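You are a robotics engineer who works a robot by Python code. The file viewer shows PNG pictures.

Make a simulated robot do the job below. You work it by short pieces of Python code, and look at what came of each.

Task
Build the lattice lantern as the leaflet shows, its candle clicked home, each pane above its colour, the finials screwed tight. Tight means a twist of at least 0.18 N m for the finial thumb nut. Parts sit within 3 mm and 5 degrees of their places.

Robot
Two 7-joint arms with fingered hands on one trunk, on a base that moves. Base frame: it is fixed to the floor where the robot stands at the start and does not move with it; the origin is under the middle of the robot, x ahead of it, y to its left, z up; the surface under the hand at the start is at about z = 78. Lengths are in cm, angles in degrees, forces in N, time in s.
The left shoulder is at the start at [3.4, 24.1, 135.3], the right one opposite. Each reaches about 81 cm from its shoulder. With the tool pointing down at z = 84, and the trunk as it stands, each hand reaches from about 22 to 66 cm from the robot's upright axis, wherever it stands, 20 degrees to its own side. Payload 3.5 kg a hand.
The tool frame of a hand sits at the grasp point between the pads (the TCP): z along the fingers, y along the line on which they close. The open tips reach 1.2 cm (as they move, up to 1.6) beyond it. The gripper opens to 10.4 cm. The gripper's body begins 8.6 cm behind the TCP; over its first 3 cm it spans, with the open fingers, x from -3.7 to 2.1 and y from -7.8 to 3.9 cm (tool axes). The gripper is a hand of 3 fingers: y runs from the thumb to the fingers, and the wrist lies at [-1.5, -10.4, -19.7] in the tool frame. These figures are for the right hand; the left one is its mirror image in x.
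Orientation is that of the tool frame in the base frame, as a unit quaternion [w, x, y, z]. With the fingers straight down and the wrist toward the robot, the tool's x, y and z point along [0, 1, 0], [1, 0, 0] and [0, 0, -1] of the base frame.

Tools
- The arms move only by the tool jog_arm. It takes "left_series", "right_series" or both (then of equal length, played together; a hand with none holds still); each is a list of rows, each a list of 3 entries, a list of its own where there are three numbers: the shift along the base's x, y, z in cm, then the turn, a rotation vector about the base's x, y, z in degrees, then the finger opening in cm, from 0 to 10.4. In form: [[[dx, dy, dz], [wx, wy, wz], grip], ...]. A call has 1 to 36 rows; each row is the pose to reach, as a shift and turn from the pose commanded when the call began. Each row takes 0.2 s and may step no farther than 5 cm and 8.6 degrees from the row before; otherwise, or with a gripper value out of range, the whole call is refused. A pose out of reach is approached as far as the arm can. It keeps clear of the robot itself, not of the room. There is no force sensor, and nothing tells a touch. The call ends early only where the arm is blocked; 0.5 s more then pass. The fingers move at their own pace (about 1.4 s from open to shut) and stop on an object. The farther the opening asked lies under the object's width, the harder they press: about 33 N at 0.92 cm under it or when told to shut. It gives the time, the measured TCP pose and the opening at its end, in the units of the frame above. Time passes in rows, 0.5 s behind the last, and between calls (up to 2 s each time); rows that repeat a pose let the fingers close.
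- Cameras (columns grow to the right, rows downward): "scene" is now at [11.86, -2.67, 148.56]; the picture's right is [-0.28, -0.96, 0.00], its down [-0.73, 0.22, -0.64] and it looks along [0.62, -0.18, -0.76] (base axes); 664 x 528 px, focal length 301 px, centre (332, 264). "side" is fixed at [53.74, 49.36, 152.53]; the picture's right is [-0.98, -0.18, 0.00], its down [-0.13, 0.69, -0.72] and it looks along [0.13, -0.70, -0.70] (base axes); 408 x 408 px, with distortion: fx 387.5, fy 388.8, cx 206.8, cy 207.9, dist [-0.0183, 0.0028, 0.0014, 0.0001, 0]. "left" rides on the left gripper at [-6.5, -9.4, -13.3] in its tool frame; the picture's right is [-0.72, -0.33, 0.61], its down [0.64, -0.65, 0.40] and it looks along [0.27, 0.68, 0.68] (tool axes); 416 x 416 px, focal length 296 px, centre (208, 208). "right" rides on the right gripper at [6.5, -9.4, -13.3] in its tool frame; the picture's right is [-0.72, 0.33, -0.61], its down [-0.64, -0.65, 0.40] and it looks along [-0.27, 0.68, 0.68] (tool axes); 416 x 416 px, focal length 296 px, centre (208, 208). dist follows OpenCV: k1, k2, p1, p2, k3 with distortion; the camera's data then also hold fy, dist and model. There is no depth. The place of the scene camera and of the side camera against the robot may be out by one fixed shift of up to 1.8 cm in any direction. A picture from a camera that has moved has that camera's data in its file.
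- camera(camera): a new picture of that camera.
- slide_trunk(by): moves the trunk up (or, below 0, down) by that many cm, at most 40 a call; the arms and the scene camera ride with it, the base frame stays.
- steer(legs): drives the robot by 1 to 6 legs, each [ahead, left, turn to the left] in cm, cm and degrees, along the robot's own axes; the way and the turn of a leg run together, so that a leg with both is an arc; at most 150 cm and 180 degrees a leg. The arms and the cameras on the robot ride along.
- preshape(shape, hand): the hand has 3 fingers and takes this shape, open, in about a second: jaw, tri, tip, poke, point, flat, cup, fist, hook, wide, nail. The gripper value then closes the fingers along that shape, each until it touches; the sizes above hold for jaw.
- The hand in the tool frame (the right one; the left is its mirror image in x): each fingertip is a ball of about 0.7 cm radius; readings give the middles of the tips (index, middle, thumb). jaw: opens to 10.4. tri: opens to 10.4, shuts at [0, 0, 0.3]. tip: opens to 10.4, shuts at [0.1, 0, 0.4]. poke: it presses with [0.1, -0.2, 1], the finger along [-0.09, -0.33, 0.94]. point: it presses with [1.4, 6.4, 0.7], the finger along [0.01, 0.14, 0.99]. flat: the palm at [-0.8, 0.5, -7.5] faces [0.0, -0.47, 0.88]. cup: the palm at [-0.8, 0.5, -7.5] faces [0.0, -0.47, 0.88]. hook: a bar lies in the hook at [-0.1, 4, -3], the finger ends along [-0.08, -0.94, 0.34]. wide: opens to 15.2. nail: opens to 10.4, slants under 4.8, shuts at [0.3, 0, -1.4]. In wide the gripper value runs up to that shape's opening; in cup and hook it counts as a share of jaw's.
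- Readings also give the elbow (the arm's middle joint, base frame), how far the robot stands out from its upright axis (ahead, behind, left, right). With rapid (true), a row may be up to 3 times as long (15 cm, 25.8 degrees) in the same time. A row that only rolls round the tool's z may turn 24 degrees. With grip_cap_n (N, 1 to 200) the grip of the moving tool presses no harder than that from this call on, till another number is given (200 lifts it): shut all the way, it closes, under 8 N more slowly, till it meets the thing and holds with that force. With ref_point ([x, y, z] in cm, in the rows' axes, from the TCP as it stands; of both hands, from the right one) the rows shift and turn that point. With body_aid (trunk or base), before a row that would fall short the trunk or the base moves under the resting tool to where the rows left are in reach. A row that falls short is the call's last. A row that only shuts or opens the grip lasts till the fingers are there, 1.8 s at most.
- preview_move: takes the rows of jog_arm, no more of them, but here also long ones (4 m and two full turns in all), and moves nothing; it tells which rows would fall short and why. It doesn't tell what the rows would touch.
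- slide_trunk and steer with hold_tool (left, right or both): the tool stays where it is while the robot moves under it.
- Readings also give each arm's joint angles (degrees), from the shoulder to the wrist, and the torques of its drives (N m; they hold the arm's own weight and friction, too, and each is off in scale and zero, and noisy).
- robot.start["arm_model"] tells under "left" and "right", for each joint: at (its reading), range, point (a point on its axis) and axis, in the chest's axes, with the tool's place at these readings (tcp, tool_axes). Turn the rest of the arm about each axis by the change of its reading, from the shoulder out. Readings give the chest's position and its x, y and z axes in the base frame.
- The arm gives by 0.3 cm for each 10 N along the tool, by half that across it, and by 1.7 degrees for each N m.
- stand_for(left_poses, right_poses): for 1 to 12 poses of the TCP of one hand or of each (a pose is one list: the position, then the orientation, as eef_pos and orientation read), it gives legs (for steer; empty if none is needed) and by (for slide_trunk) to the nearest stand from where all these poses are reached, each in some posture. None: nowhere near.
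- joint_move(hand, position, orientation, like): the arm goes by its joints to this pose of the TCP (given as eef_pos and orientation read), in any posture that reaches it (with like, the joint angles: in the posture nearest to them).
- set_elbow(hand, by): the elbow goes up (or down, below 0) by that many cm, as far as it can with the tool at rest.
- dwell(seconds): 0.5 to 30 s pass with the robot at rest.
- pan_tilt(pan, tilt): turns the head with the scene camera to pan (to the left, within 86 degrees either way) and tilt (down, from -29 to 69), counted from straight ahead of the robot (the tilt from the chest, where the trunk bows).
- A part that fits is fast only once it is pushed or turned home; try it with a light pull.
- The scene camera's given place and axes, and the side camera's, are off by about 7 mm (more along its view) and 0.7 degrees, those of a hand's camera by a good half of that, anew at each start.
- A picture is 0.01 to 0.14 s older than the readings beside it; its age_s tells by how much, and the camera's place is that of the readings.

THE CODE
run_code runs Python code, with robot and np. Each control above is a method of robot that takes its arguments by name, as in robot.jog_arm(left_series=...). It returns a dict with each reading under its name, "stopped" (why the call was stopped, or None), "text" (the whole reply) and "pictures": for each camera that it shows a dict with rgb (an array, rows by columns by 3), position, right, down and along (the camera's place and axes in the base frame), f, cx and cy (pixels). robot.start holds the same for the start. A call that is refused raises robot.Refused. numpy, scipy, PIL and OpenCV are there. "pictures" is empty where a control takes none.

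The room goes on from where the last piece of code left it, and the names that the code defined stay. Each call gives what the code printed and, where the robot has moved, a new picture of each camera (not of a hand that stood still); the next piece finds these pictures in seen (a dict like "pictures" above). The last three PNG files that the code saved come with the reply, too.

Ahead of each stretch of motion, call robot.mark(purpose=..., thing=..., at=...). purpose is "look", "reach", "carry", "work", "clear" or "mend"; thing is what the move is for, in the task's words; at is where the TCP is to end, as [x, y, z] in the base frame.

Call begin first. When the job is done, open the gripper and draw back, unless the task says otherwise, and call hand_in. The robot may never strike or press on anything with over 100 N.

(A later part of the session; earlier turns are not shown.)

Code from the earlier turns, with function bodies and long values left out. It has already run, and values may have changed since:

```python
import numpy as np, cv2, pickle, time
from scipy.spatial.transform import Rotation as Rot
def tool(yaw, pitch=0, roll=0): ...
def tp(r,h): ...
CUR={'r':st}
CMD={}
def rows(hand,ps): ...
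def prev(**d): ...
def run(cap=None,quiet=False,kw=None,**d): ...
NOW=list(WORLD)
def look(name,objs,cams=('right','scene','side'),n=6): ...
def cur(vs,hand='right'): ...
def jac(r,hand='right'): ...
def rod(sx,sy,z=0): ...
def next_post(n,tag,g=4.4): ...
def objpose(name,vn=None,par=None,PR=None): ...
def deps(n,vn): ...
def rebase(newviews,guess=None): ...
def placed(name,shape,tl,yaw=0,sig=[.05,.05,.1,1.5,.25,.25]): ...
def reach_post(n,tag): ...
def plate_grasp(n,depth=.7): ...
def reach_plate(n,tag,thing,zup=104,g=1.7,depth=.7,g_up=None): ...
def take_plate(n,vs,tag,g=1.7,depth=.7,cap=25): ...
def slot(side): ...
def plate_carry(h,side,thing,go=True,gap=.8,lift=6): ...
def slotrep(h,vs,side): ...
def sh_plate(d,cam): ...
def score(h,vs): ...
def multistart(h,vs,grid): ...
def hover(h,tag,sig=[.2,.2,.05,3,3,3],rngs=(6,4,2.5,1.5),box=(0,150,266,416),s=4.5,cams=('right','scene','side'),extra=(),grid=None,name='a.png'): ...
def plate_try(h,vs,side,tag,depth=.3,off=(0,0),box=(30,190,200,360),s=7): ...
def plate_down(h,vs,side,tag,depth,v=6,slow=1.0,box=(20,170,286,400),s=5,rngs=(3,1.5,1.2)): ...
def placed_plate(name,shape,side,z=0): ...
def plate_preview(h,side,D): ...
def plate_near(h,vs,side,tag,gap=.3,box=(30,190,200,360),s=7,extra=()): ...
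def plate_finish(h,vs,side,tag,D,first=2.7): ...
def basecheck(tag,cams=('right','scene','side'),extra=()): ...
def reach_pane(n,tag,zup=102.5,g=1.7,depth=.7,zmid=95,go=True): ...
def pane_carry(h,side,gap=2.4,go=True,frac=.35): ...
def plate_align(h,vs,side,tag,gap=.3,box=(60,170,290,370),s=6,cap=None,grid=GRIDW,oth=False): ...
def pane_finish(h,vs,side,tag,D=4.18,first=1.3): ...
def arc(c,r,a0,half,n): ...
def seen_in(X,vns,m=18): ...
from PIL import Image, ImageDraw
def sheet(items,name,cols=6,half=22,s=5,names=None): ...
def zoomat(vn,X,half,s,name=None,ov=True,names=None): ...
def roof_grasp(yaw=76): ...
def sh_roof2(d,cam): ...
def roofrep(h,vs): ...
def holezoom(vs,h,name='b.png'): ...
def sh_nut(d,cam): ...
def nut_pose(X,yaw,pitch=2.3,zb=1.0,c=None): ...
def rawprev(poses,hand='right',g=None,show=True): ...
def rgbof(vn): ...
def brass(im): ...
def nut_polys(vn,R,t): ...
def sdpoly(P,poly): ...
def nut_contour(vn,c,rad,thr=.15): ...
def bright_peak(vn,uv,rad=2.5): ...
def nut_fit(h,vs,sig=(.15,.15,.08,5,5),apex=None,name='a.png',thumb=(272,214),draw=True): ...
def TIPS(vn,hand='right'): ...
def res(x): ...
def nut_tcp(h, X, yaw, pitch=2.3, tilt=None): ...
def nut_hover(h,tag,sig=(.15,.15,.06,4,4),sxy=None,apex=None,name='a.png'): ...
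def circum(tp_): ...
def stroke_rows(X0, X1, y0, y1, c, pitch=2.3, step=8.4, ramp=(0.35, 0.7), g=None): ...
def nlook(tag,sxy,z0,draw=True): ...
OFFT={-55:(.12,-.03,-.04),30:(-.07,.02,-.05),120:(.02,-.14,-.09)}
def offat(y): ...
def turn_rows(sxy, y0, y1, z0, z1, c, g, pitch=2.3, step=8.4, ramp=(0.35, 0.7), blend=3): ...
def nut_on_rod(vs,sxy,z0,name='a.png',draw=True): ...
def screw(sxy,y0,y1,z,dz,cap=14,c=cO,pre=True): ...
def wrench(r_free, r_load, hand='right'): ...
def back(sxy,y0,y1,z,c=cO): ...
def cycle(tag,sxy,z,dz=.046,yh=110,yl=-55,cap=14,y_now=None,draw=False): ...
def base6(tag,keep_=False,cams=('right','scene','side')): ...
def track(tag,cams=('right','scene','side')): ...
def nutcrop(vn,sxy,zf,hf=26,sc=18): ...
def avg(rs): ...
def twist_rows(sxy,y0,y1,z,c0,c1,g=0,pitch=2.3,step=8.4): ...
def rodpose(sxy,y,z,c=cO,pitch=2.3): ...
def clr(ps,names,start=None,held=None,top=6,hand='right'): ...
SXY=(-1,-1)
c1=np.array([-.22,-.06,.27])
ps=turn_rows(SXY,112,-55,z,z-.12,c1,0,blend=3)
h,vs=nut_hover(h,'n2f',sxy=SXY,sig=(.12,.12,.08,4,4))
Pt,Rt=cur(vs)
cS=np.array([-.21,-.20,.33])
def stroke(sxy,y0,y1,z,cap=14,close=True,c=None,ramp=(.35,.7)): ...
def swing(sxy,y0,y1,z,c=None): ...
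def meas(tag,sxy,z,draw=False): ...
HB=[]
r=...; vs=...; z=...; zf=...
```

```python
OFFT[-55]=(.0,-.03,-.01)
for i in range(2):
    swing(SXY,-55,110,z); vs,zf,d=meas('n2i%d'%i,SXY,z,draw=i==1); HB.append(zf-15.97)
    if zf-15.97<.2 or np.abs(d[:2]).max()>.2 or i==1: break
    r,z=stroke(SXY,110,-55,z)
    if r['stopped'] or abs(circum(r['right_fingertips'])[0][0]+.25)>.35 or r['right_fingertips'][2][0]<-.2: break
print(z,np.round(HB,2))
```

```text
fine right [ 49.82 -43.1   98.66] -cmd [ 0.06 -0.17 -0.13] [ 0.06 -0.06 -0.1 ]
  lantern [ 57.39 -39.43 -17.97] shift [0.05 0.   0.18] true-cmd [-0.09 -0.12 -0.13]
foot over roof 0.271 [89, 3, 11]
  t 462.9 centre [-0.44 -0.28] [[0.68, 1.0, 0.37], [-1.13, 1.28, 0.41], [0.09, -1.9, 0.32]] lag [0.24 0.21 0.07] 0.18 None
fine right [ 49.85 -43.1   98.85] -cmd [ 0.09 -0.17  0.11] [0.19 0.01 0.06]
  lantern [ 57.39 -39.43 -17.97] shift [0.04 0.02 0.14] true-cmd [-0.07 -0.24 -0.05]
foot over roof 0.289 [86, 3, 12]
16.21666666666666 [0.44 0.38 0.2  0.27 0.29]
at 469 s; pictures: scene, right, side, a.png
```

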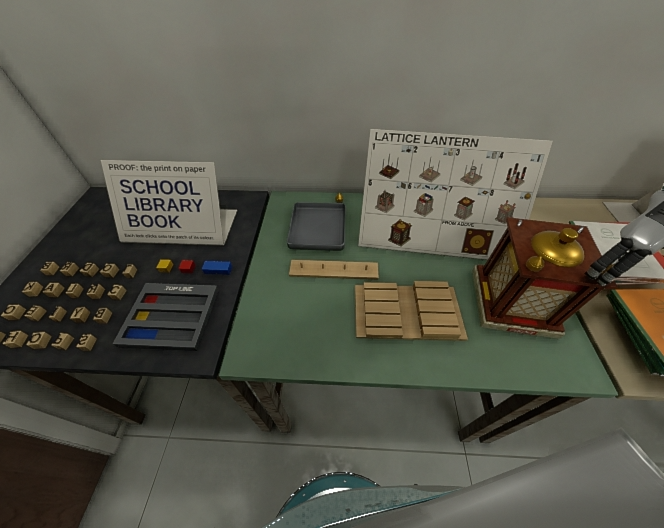

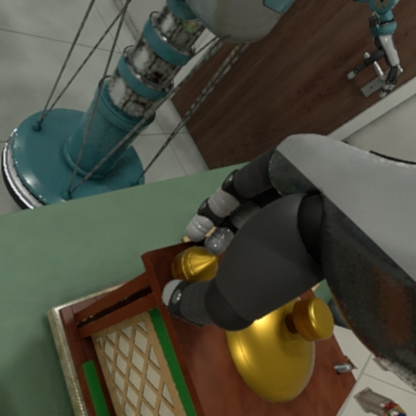

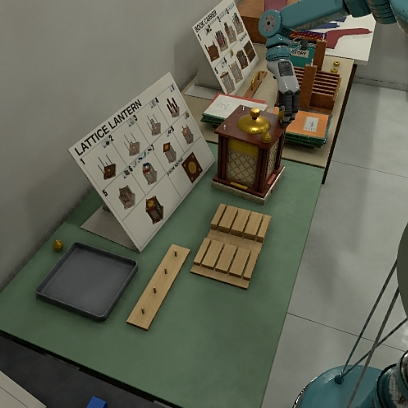

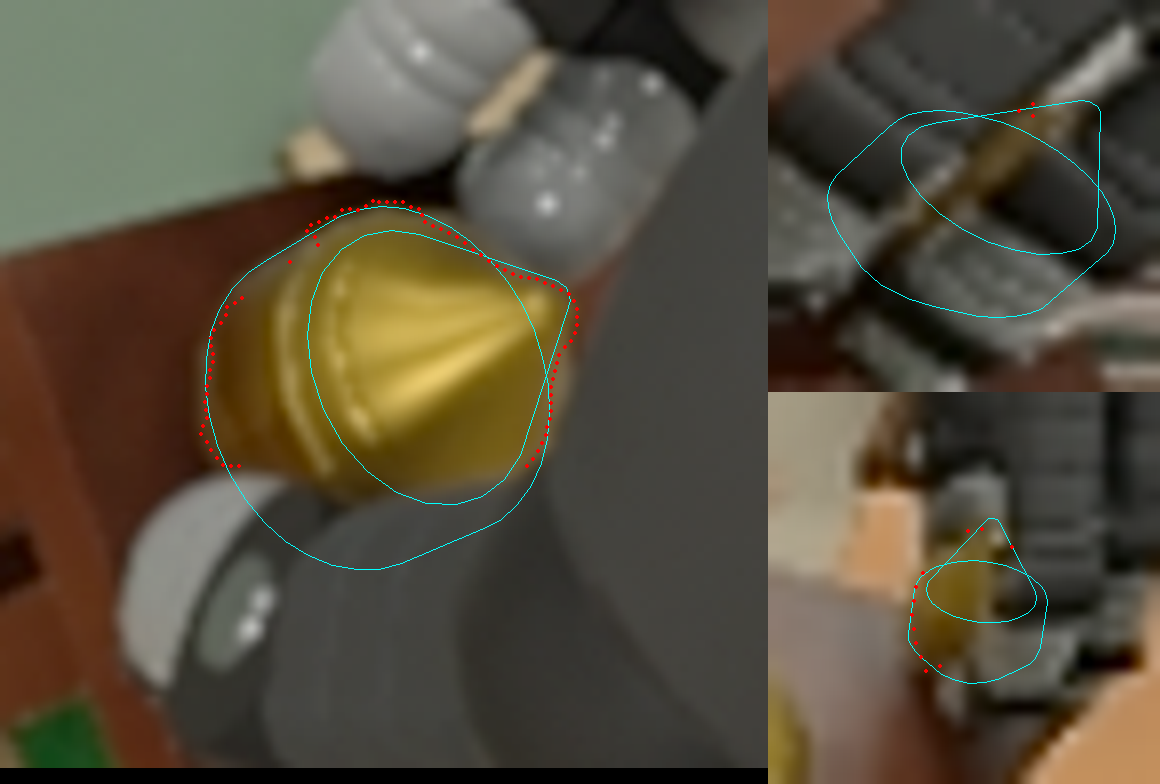

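```python
cS=np.array([-.12,-.22,.33]); OFFT[110]=(-.02,-.15,-.08)
for i in range(3):
    r,z=stroke(SXY,110,-55,z)
    if r['stopped'] or abs(circum(r['right_fingertips'])[0][0]+.15)>.4 or r['right_fingertips'][2][0]<-.2: print('check'); break
    swing(SXY,-55,110,z); vs,zf,d=meas('n2j%d'%i,SXY,z,draw=i==2); HB.append(zf-15.97)
    if zf-15.97<.1 or np.abs(d[:2]).max()>.2: break
print(z,np.round(HB,2))
```

```text
t 475.0 centre [-0.35 -0.26] [[0.63, 1.2, 0.41], [-1.09, 1.33, 0.47], [0.02, -1.98, 0.4]] lag [ 0.14  0.08 -0.06] 0.29 None
fine right [ 50.07 -43.16  98.62] -cmd [ 0.14 -0.31 -0.08] [ 0.14 -0.11 -0.22]
  lantern [ 57.39 -39.43 -17.97] shift [ 0.05 -0.03  0.11] true-cmd [-0.02 -0.22 -0.15]
foot over roof 0.222 [92, 2, 10]
  t 486.2 centre [-0.19 -0.23] [[0.59, 1.29, 0.3], [-1.13, 1.2, 0.42], [-0.05, -1.93, 0.36]] lag [ 0.05 -0.    0.03] 0.07 None
fine right [ 49.94 -43.09  98.59] -cmd [ 0.02 -0.24 -0.07] [ 0.18 -0.13 -0.18]
  lantern [ 57.39 -39.43 -17.97] shift [ 0.04 -0.01  0.14] true-cmd [-0.13 -0.2  -0.13]
foot over roof 0.194 [88, 3, 13]
  t 498.6 centre [-0.34 -0.29] [[0.71, 1.06, 0.45], [-1.12, 1.23, 0.39], [0.05, -1.95, 0.21]] lag [ 0.15  0.17 -0.01] -0.08 None
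fine right [ 50.11 -43.1   98.52] -cmd [ 0.19 -0.25 -0.09] [ 0.06 -0.12 -0.1 ]
  lantern [ 57.45 -39.45 -17.79] shift [ 0.06 -0.02  0.18] true-cmd [-0.03 -0.21 -0.17]
foot over roof 0.139 [102, 2, 8]
16.07916666666666 [0.44 0.38 0.2  0.27 0.29 0.22 0.19 0.14]
at 505 s; pictures: scene, side, a.png
```

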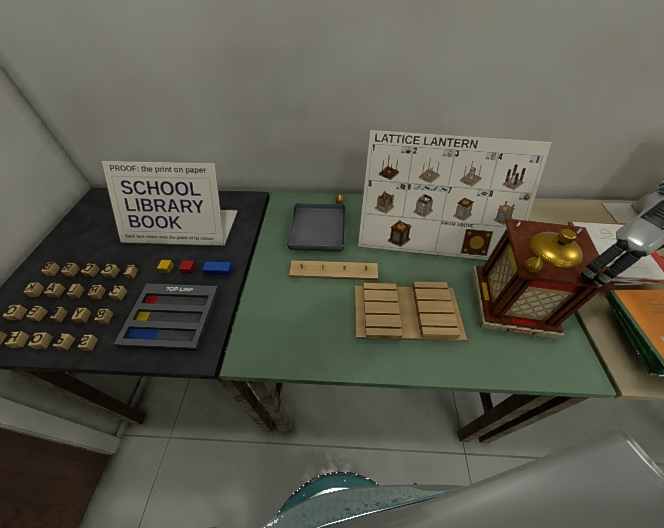

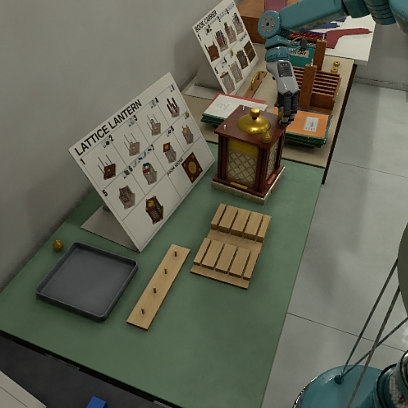

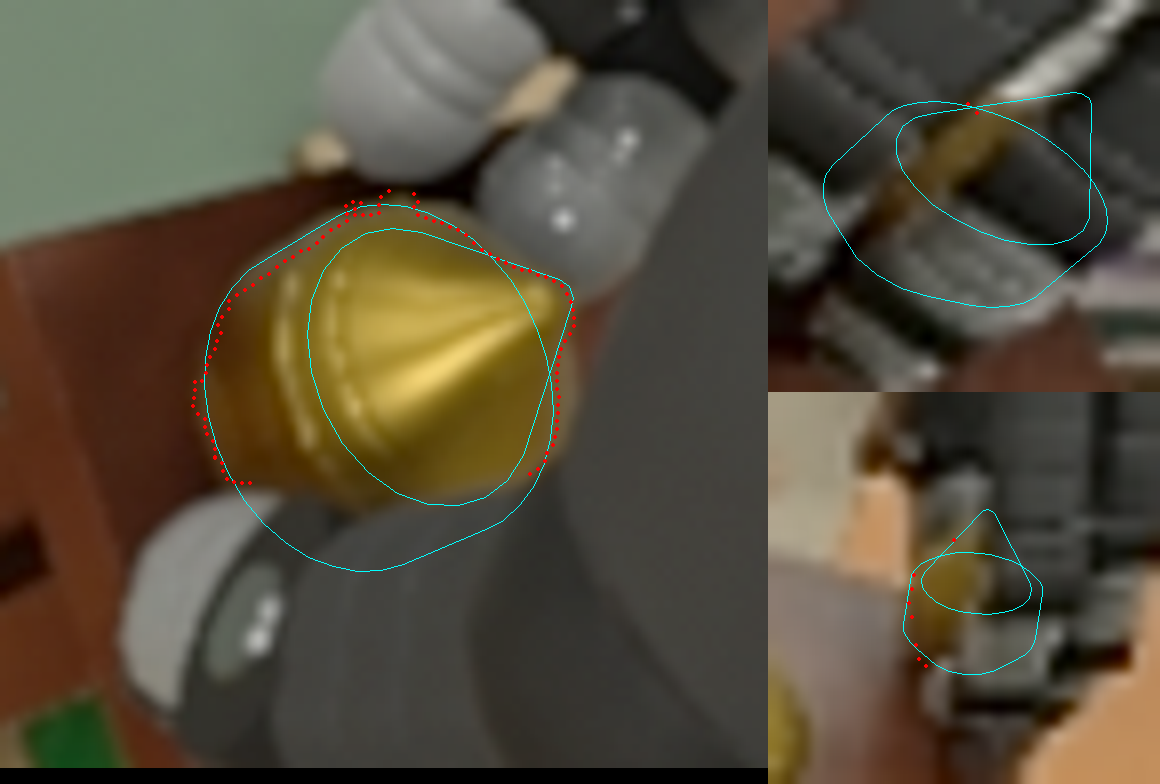

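```python
def feel(sxy,y0,y1,z,cap=20,n=4,close=True,c=None):
    ys=np.linspace(y0,y1,n+1)
    for i in range(n):
        r,z=stroke(sxy,ys[i],ys[i+1],z,cap=cap,close=close and i==0,ramp=(.6,),c=c); z=max(z,16.04)
        f=r['right_fingertips']; cx=circum(f)[0][0]
        if r['stopped'] or f[2][0]<-.2 or cx<-.55: return True,ys[i+1],z
    return False,y1,z
seat,yn,z=feel(SXY,110,-55,z); print(seat,yn,z)
if not seat:
    swing(SXY,-55,110,z); vs,zf,d=meas('n2k',SXY,z,draw=True); HB.append(zf-15.97)
else: vs,zf,d=meas('n2k',SXY,z,draw=True)
```

```text
t 507.8 centre [-0.08 -0.18] [[0.72, 1.29, 0.4], [-1.1, 1.15, 0.39], [-0.05, -1.86, 0.23]] lag [-0.01  0.01  0.22] -0.20 None
  t 509.4 centre [-0.14 -0.26] [[0.49, 1.33, 0.3], [-1.1, 1.15, 0.39], [0.06, -1.96, 0.28]] lag [-0.06 -0.09  0.08] -0.33 None
  t 511.0 centre [-0.17 -0.33] [[0.71, 1.18, 0.42], [-1.1, 1.15, 0.39], [0.01, -2.06, 0.27]] lag [-0.01  0.11  0.14] -0.22 None
  t 512.6 centre [-0.19 -0.31] [[0.55, 1.18, 0.43], [-1.1, 1.08, 0.36], [-0.22, -1.98, 0.3]] lag [-0.08  0.03 -0.05] -0.09 None
True -55.0 16.04
fine right [ 50.42 -43.19  98.55] -cmd [0.04 0.07 0.06] [-0.07 -0.18 -0.17]
  lantern [ 57.45 -39.45 -17.79] shift [-0.05  0.   -0.24] true-cmd [ 0.06  0.03 -0.07]
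foot over roof 0.002 [65, 9, 18]
at 513 s; pictures: scene, right, side, a.png
```

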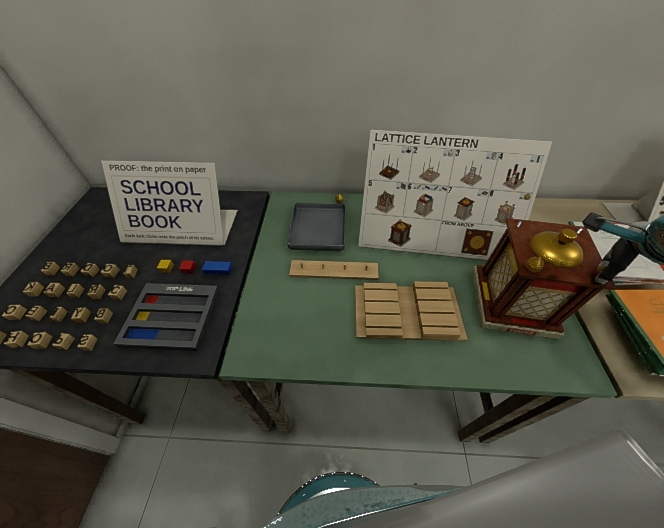

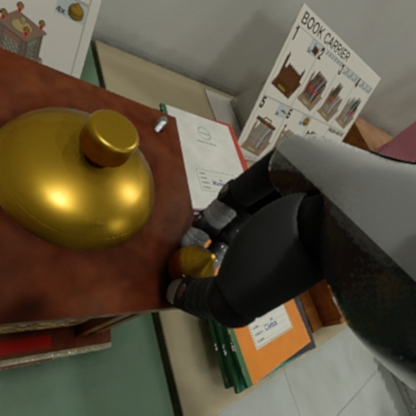

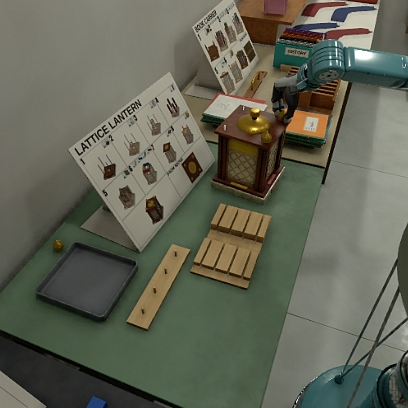

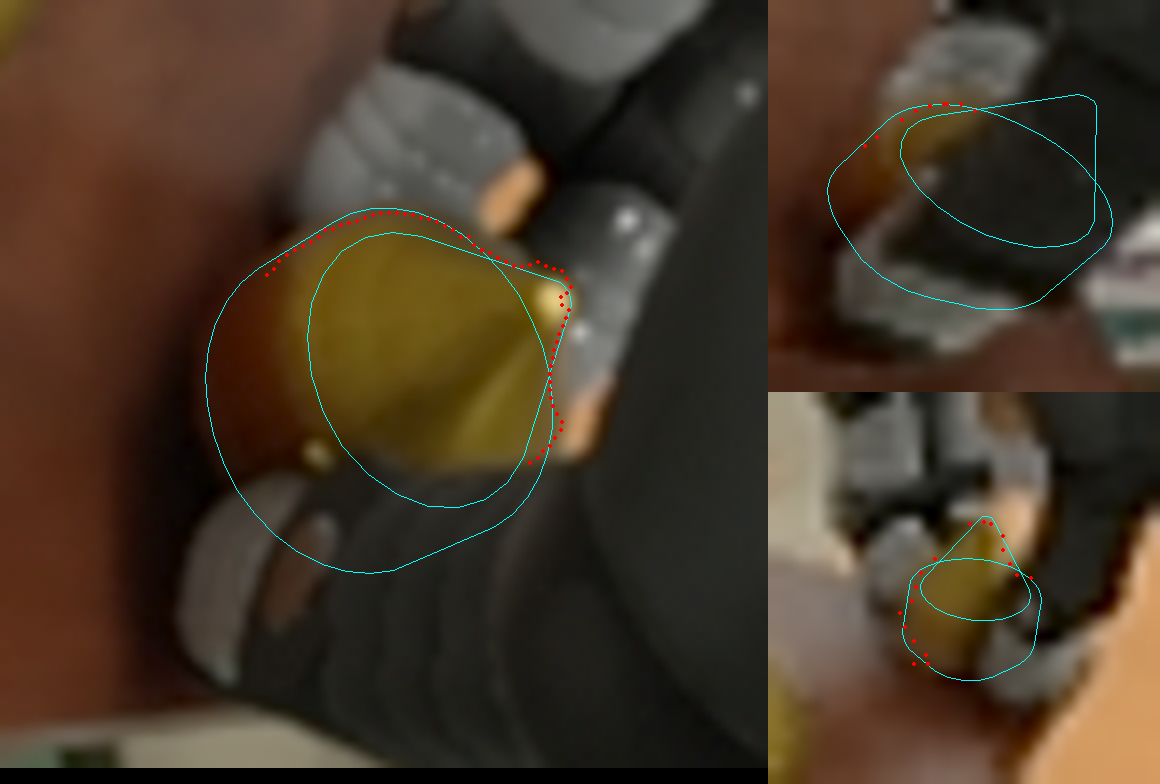

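```python
def tighten(sxy,y0,yend,z,step=30,close=True,tag='t'):
    y=y0; P0,R0=CMD['right']
    if close:
        rg=run(right=[(P0,R0,0),(P0,R0,0)],cap=200,quiet=True); print('grip',circum(rg['right_fingertips'])[0],rg['right_fingertips'])
    while True:
        y1=max(y-step,yend); r=run(right=twist_rows(sxy,y,y1,z,[-.14,-.18,.33],[-.14,-.18,.33]),cap=200,quiet=True); y=y1
        P,R=tp(r,'right'); Pc,Rc=CMD['right']; f=r['right_fingertips']; cx=circum(f)[0]; lag=np.degrees(Rot.from_matrix(R@Rc.T).as_rotvec())[2]
        print('  yaw',y,'t',r['time'],'centre',cx,f,'lag',(Rc.T@(P-Pc)).round(2),'%.2f'%lag,r['right_joint torques'],r['stopped'])
        if r['stopped'] or f[2][0]<-.45 or cx[0]<-.55 or y<=yend: return r,y
z=16.06
swing(SXY,-55,30,z)
vs0=look('n2l',NOW)
r1,yn=tighten(SXY,30,-55,z)
vs,d=track('n2m')
S_=Image.new('RGB',(2*60*13,60*13))
for i,vn in enumerate([vs0[0],vs[0]]): S_.paste(nutcrop(vn,SXY,z,30,13),(i*60*13,0))
S_.save('a.png')
```

```text
fine right [ 50.17 -43.29  98.37] -cmd [-0.16 -0.34 -0.18] [ 0.39 -0.17 -0.03]
grip [ 0.05 -0.07] [[0.48, 1.48, 0.16], [-1.06, 1.1, 0.4], [0.06, -1.68, 0.16]]
  yaw 0 t 519.6 centre [ 0.03 -0.06] [[0.47, 1.51, 0.22], [-1.14, 1.07, 0.33], [0.06, -1.68, 0.16]] lag [-0.16 -0.18  0.11] 0.33 [1.25, 8.81, 4.95, 3.72, 0.5, 1.09, -0.01] None
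  yaw -30 t 520.7 centre [ 0.13 -0.14] [[0.82, 1.37, 0.19], [-1.07, 1.01, 0.29], [-0.45, -1.7, 0.14]] lag [-0.24 -0.08  0.15] 0.26 [2.29, 9.45, 5.41, 3.68, -0.45, 1.39, 0.1] None
  yaw -55 t 521.7 centre [0.17 0.3 ] [[0.97, 1.41, 0.33], [-1.19, 0.12, 0.03], [-0.35, -0.97, 0.01]] lag [-0.24 -0.23  0.13] 0.16 [4.13, 10.46, 6.1, 3.84, -0.93, 2.44, 0.27] None
fine right [ 49.96 -43.24  98.42] -cmd [-0.42 -0.01 -0.1 ] [-0.18  0.1   0.19]
  lantern [ 57.45 -39.45 -17.79] shift [ 0.05 -0.02  0.12] true-cmd [-0.41 -0.1  -0.14]
at 522 s; pictures: scene, right, side, a.png
```

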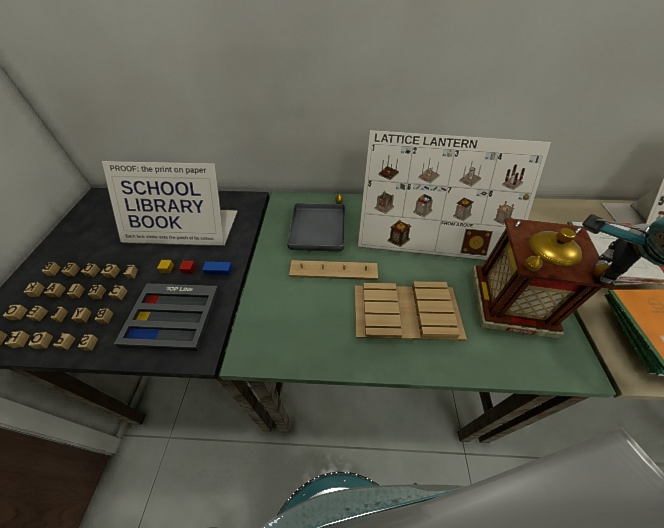

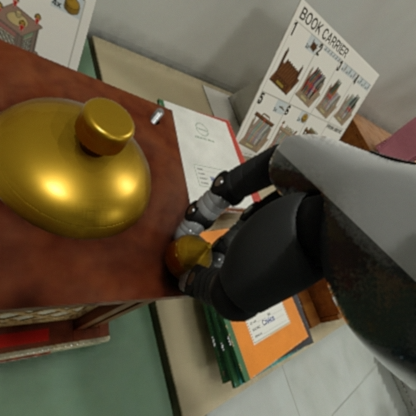

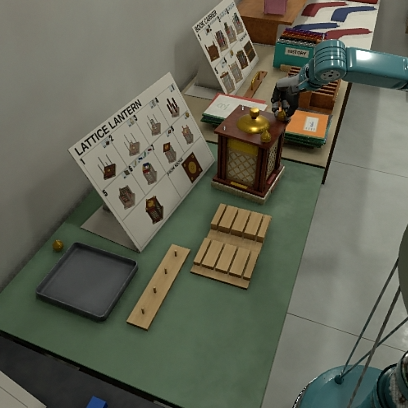

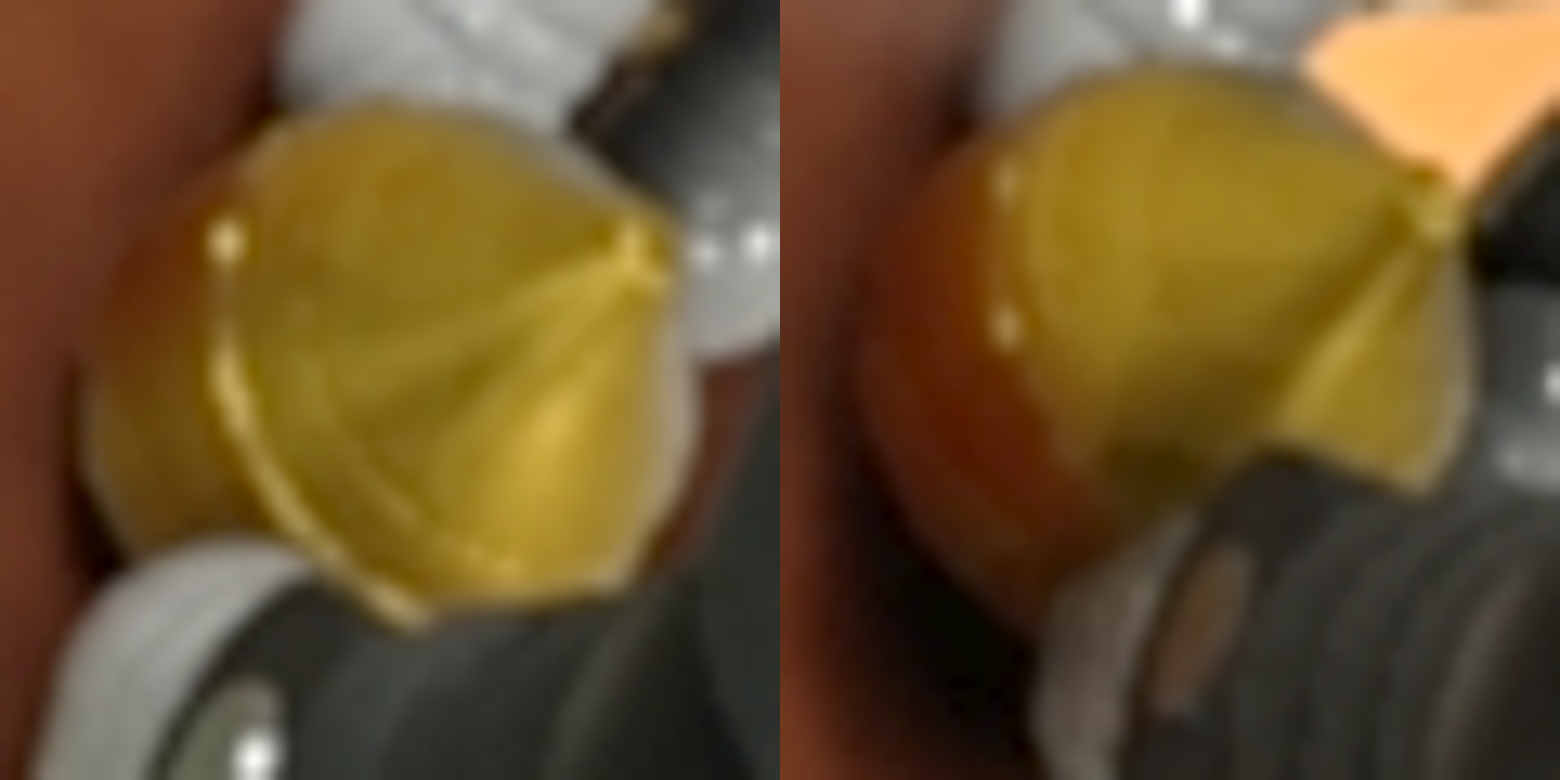

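```python
P0,R0=CMD['right']
robot.mark(purpose='mend',thing='finial',at=P0.round(1).tolist())
ro=run(right=[(P0,R0,3.9)],quiet=True); x,s=wrench(ro,r1); print(x.round(2),'tool F',(R0.T@x[:3]).round(1))
OFFT.update({-55:(-.05,-.05,-.05),0:(-.08,-.12,-.08),30:(-.1,-.2,-.1)}); z=16.10
ps=turn_rows(SXY,-55,5,z,z,np.array([-.22,-.2,.33]),3.9); ps[-1]=(ps[-1][0],ps[-1][1],3.4)
r=run(right=ps); rfree=r
vs,zf,d=meas('n2n',SXY,16.03,draw=True)
Pt,Rt=cur(vs); print('rod in tool',Rt.T@(rod(*SXY,17.03)-Pt))
```

```text
[11.1   0.46 -1.39  0.01  0.   -0.06] tool F [9.4 5.9 1.6]
t=525.7 stopped=None 
 right P=[ 50.32 -42.99  98.7 ] yaw=4.78 zaxis=[0.042, 0.005, -0.999] w=3.31 tips=[[0.59, 1.99, 0.34], [-1.11, 2.31, 0.31], [0.0, -2.04, 0.26]]
  q=[-46.6, 53.8, 54.9, 110.4, 74.0, -56.5, -8.1] tau=[1.19, 7.66, 6.17, 2.82, 0.07, 0.83, -0.2] elbow=[11.63, -41.59, 116.0]
 robot=[11.0, 8.26, 8.3] chest=[13.76, 8.7, 127.55]
  err right [-0.09 -0.16  0.07] [ 0.07 -0.13 -0.22]
fine right [ 50.44 -42.89  98.5 ] -cmd [ 0.02 -0.07 -0.13] [ 0.03 -0.28 -0.06]
  lantern [ 57.49 -39.5  -17.29] shift [ 0.04 -0.05  0.5 ] true-cmd [-0.04 -0.14 -0.07]
foot over roof 0.131 [77, 21, 24]
rod in tool [-0.34 -0.18  0.42]
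at 526 s; pictures: scene, right, side, a.png
```

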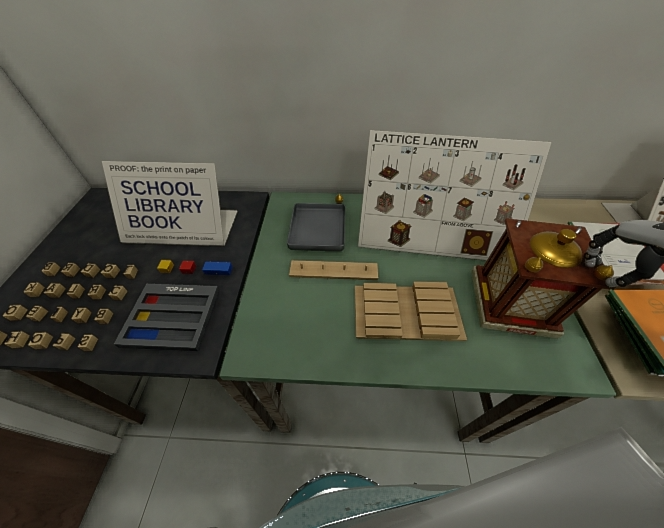

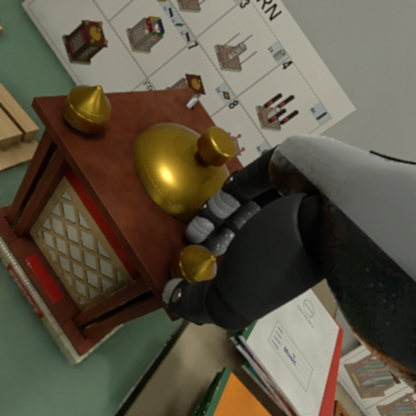

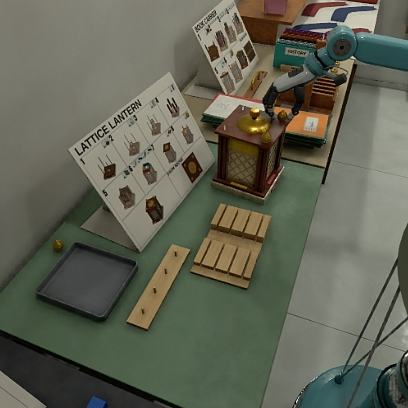

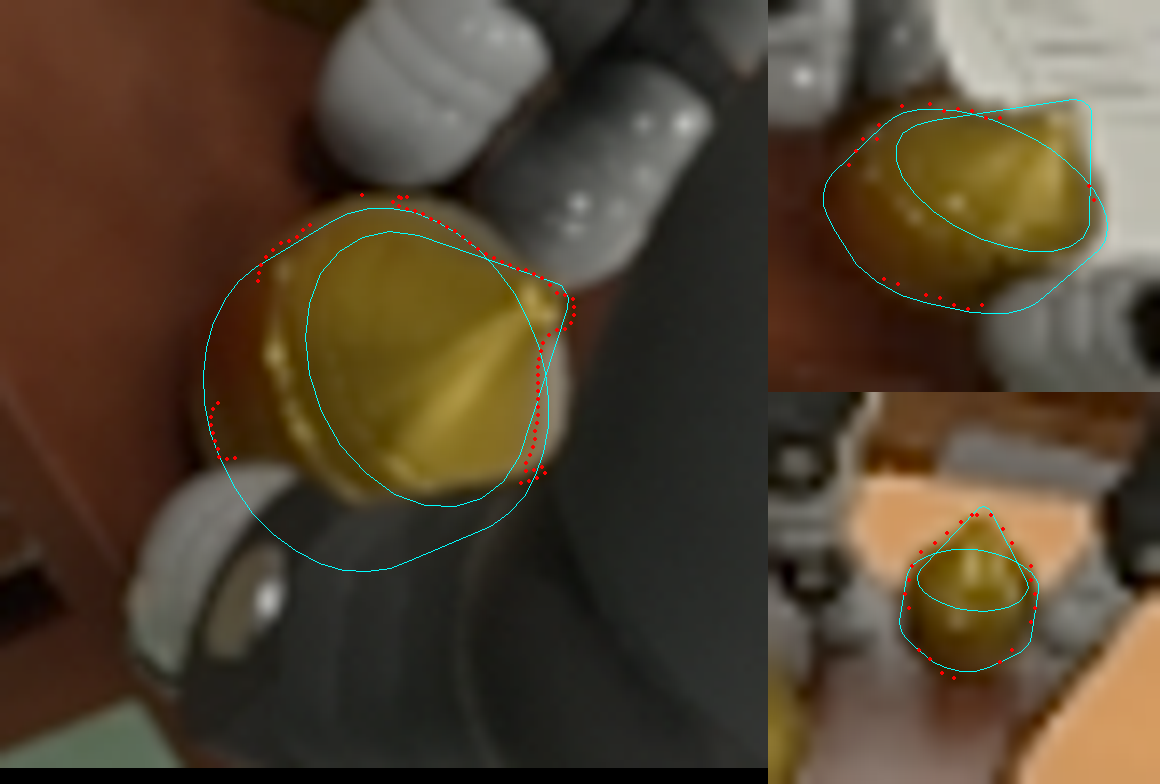

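```python
def pivot_rows(c,y0,y1,dc=(0,0,0),pitch=2.3,step=8.4):
    # turn about the upright through the tool point c, as now commanded
    P0,R0=CMD['right']; c=np.array(c,float); X=P0+R0@c; n=int(np.ceil(abs(y1-y0)/step-1e-6)); o=[]
    for i in range(n):
        f=(i+1)/n; R=tool(y0+(y1-y0)*f,pitch); o.append((X-R@(c+np.array(dc)*f),R,0))
    return o
def report(r):
    P,R=tp(r,'right'); Pc,Rc=CMD['right']; f=r['right_fingertips']; cx=circum(f)[0]; lag=np.degrees(Rot.from_matrix(R@Rc.T).as_rotvec())[2]
    print('  t',r['time'],'centre',cx,f,'lag',(Rc.T@(P-Pc)).round(2),'%.2f'%lag,r['right_joint torques'],r['stopped']); return cx,f,lag
vs0=vs; P0,R0=CMD['right']; P1=P0+R0@[-.07,0,.05]
robot.mark(purpose='work',thing='finial',at=P1.round(1).tolist())
rg=run(right=[(P1,R0,3.0),(P1,R0,0),(P1,R0,0)],cap=200,quiet=True); cx,f,lag=report(rg)
if -.45<cx[0]<-.1:
    r1=run(right=pivot_rows([-.27,-.15,.35],5,-28),quiet=True); report(r1)
vs,d=track('n2o')
S_=Image.new('RGB',(2*60*13,60*13))
for i,vn in enumerate([vs0[0],vs[0]]): S_.paste(nutcrop(vn,SXY,z,30,13),(i*60*13,0))
S_.save('a.png')
```

```text
t 527.5 centre [-0.38 -0.18] [[0.77, 1.06, 0.41], [-1.27, 1.26, 0.43], [0.08, -1.8, 0.27]] lag [-0.02  0.04 -0.02] -0.22 [-0.28, 8.05, 6.24, 1.67, -0.61, 0.25, -0.32] None
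  t 528.8 centre [-0.74 -0.13] [[0.58, 0.75, 0.32], [-1.09, 1.42, 0.45], [-0.79, -1.72, 0.1]] lag [0.27 0.02 0.01] 0.43 [-0.62, 6.49, 7.24, 1.12, -1.72, -0.65, -0.28] None
fine right [ 50.73 -42.79  98.56] -cmd [ 0.17  0.21 -0.02] [ 0.22 -0.69  0.44]
  lantern [ 57.49 -39.5  -17.29] shift [-0.01 -0.01 -0.05] true-cmd [ 0.22  0.26 -0.07]
at 529 s; pictures: scene, right, side, a.png
```

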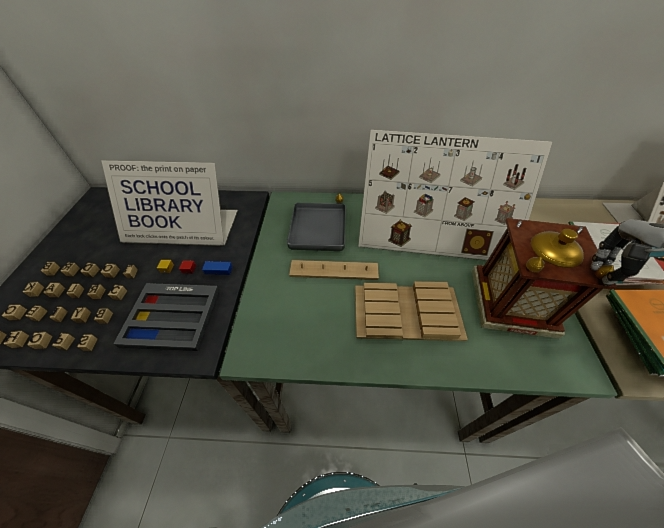

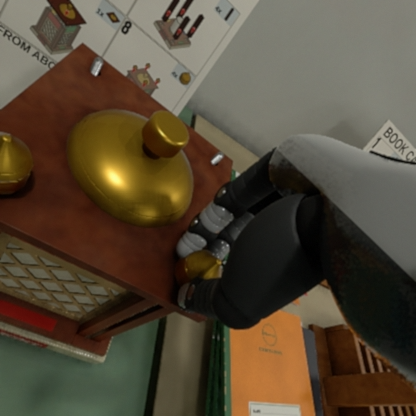

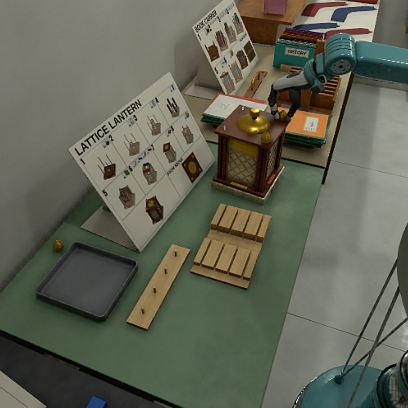

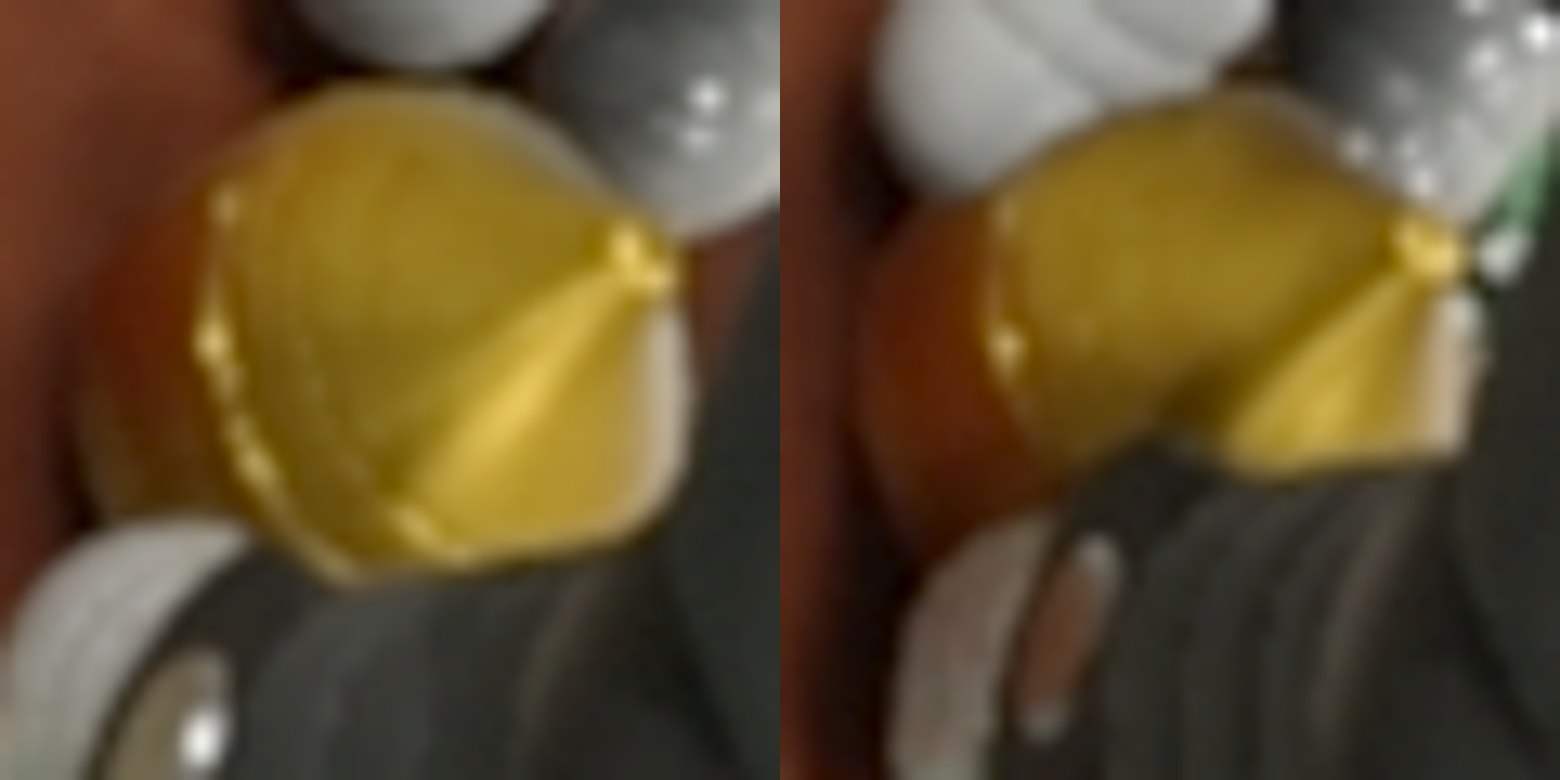

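```python
P0,R0=CMD['right']
robot.mark(purpose='clear',thing='finial',at=P0.round(1).tolist())
ro=run(right=[(P0,R0,3.9)],quiet=True); x,s=wrench(ro,r1); print(x.round(2),s,'tool F',(R0.T@x[:3]).round(1)); print(ro['right_joint torques']); print(jac(r1,'right').round(2))
vs,zf,d=meas('n2p',SXY,16.03,draw=False)
S_=Image.new('RGB',(2*60*13,60*13))
for i,vn in enumerate([vs0[0],vs[0]]): S_.paste(nutcrop(vn,SXY,z,30,13),(i*60*13,0))
S_.save('a.png')
```

```text
[-4.73 -6.22  1.38 -0.   -0.03 -0.16] 0.07860441873522088 tool F [-7.7 -1.2 -1.4]
[1.16, 8.4, 5.7, 3.27, -0.44, 0.5, -0.14]
[[ 0.28  0.04  0.27  0.14 -0.99  0.  ]
 [ 0.23  0.03  0.22 -0.68 -0.1   0.72]
 [ 0.12 -0.23  0.36 -0.33 -0.85 -0.42]
 [ 0.08  0.34  0.16 -0.08 -0.42  0.9 ]
 [-0.03  0.2  -0.06  0.97  0.17  0.16]
 [ 0.19  0.06  0.1   0.09 -0.91  0.41]
 [ 0.03  0.03  0.01  0.57 -0.29 -0.77]]
fine right [ 50.49 -43.14  98.63] -cmd [-0.07 -0.13  0.05] [ 0.17 -0.48 -0.12]
  lantern [ 57.49 -39.5  -17.29] shift [-0.01 -0.01 -0.02] true-cmd [-0.   -0.07 -0.14]
foot over roof 0.147 [78, 28, 26]
at 530 s; pictures: scene, right, side, a.png
```

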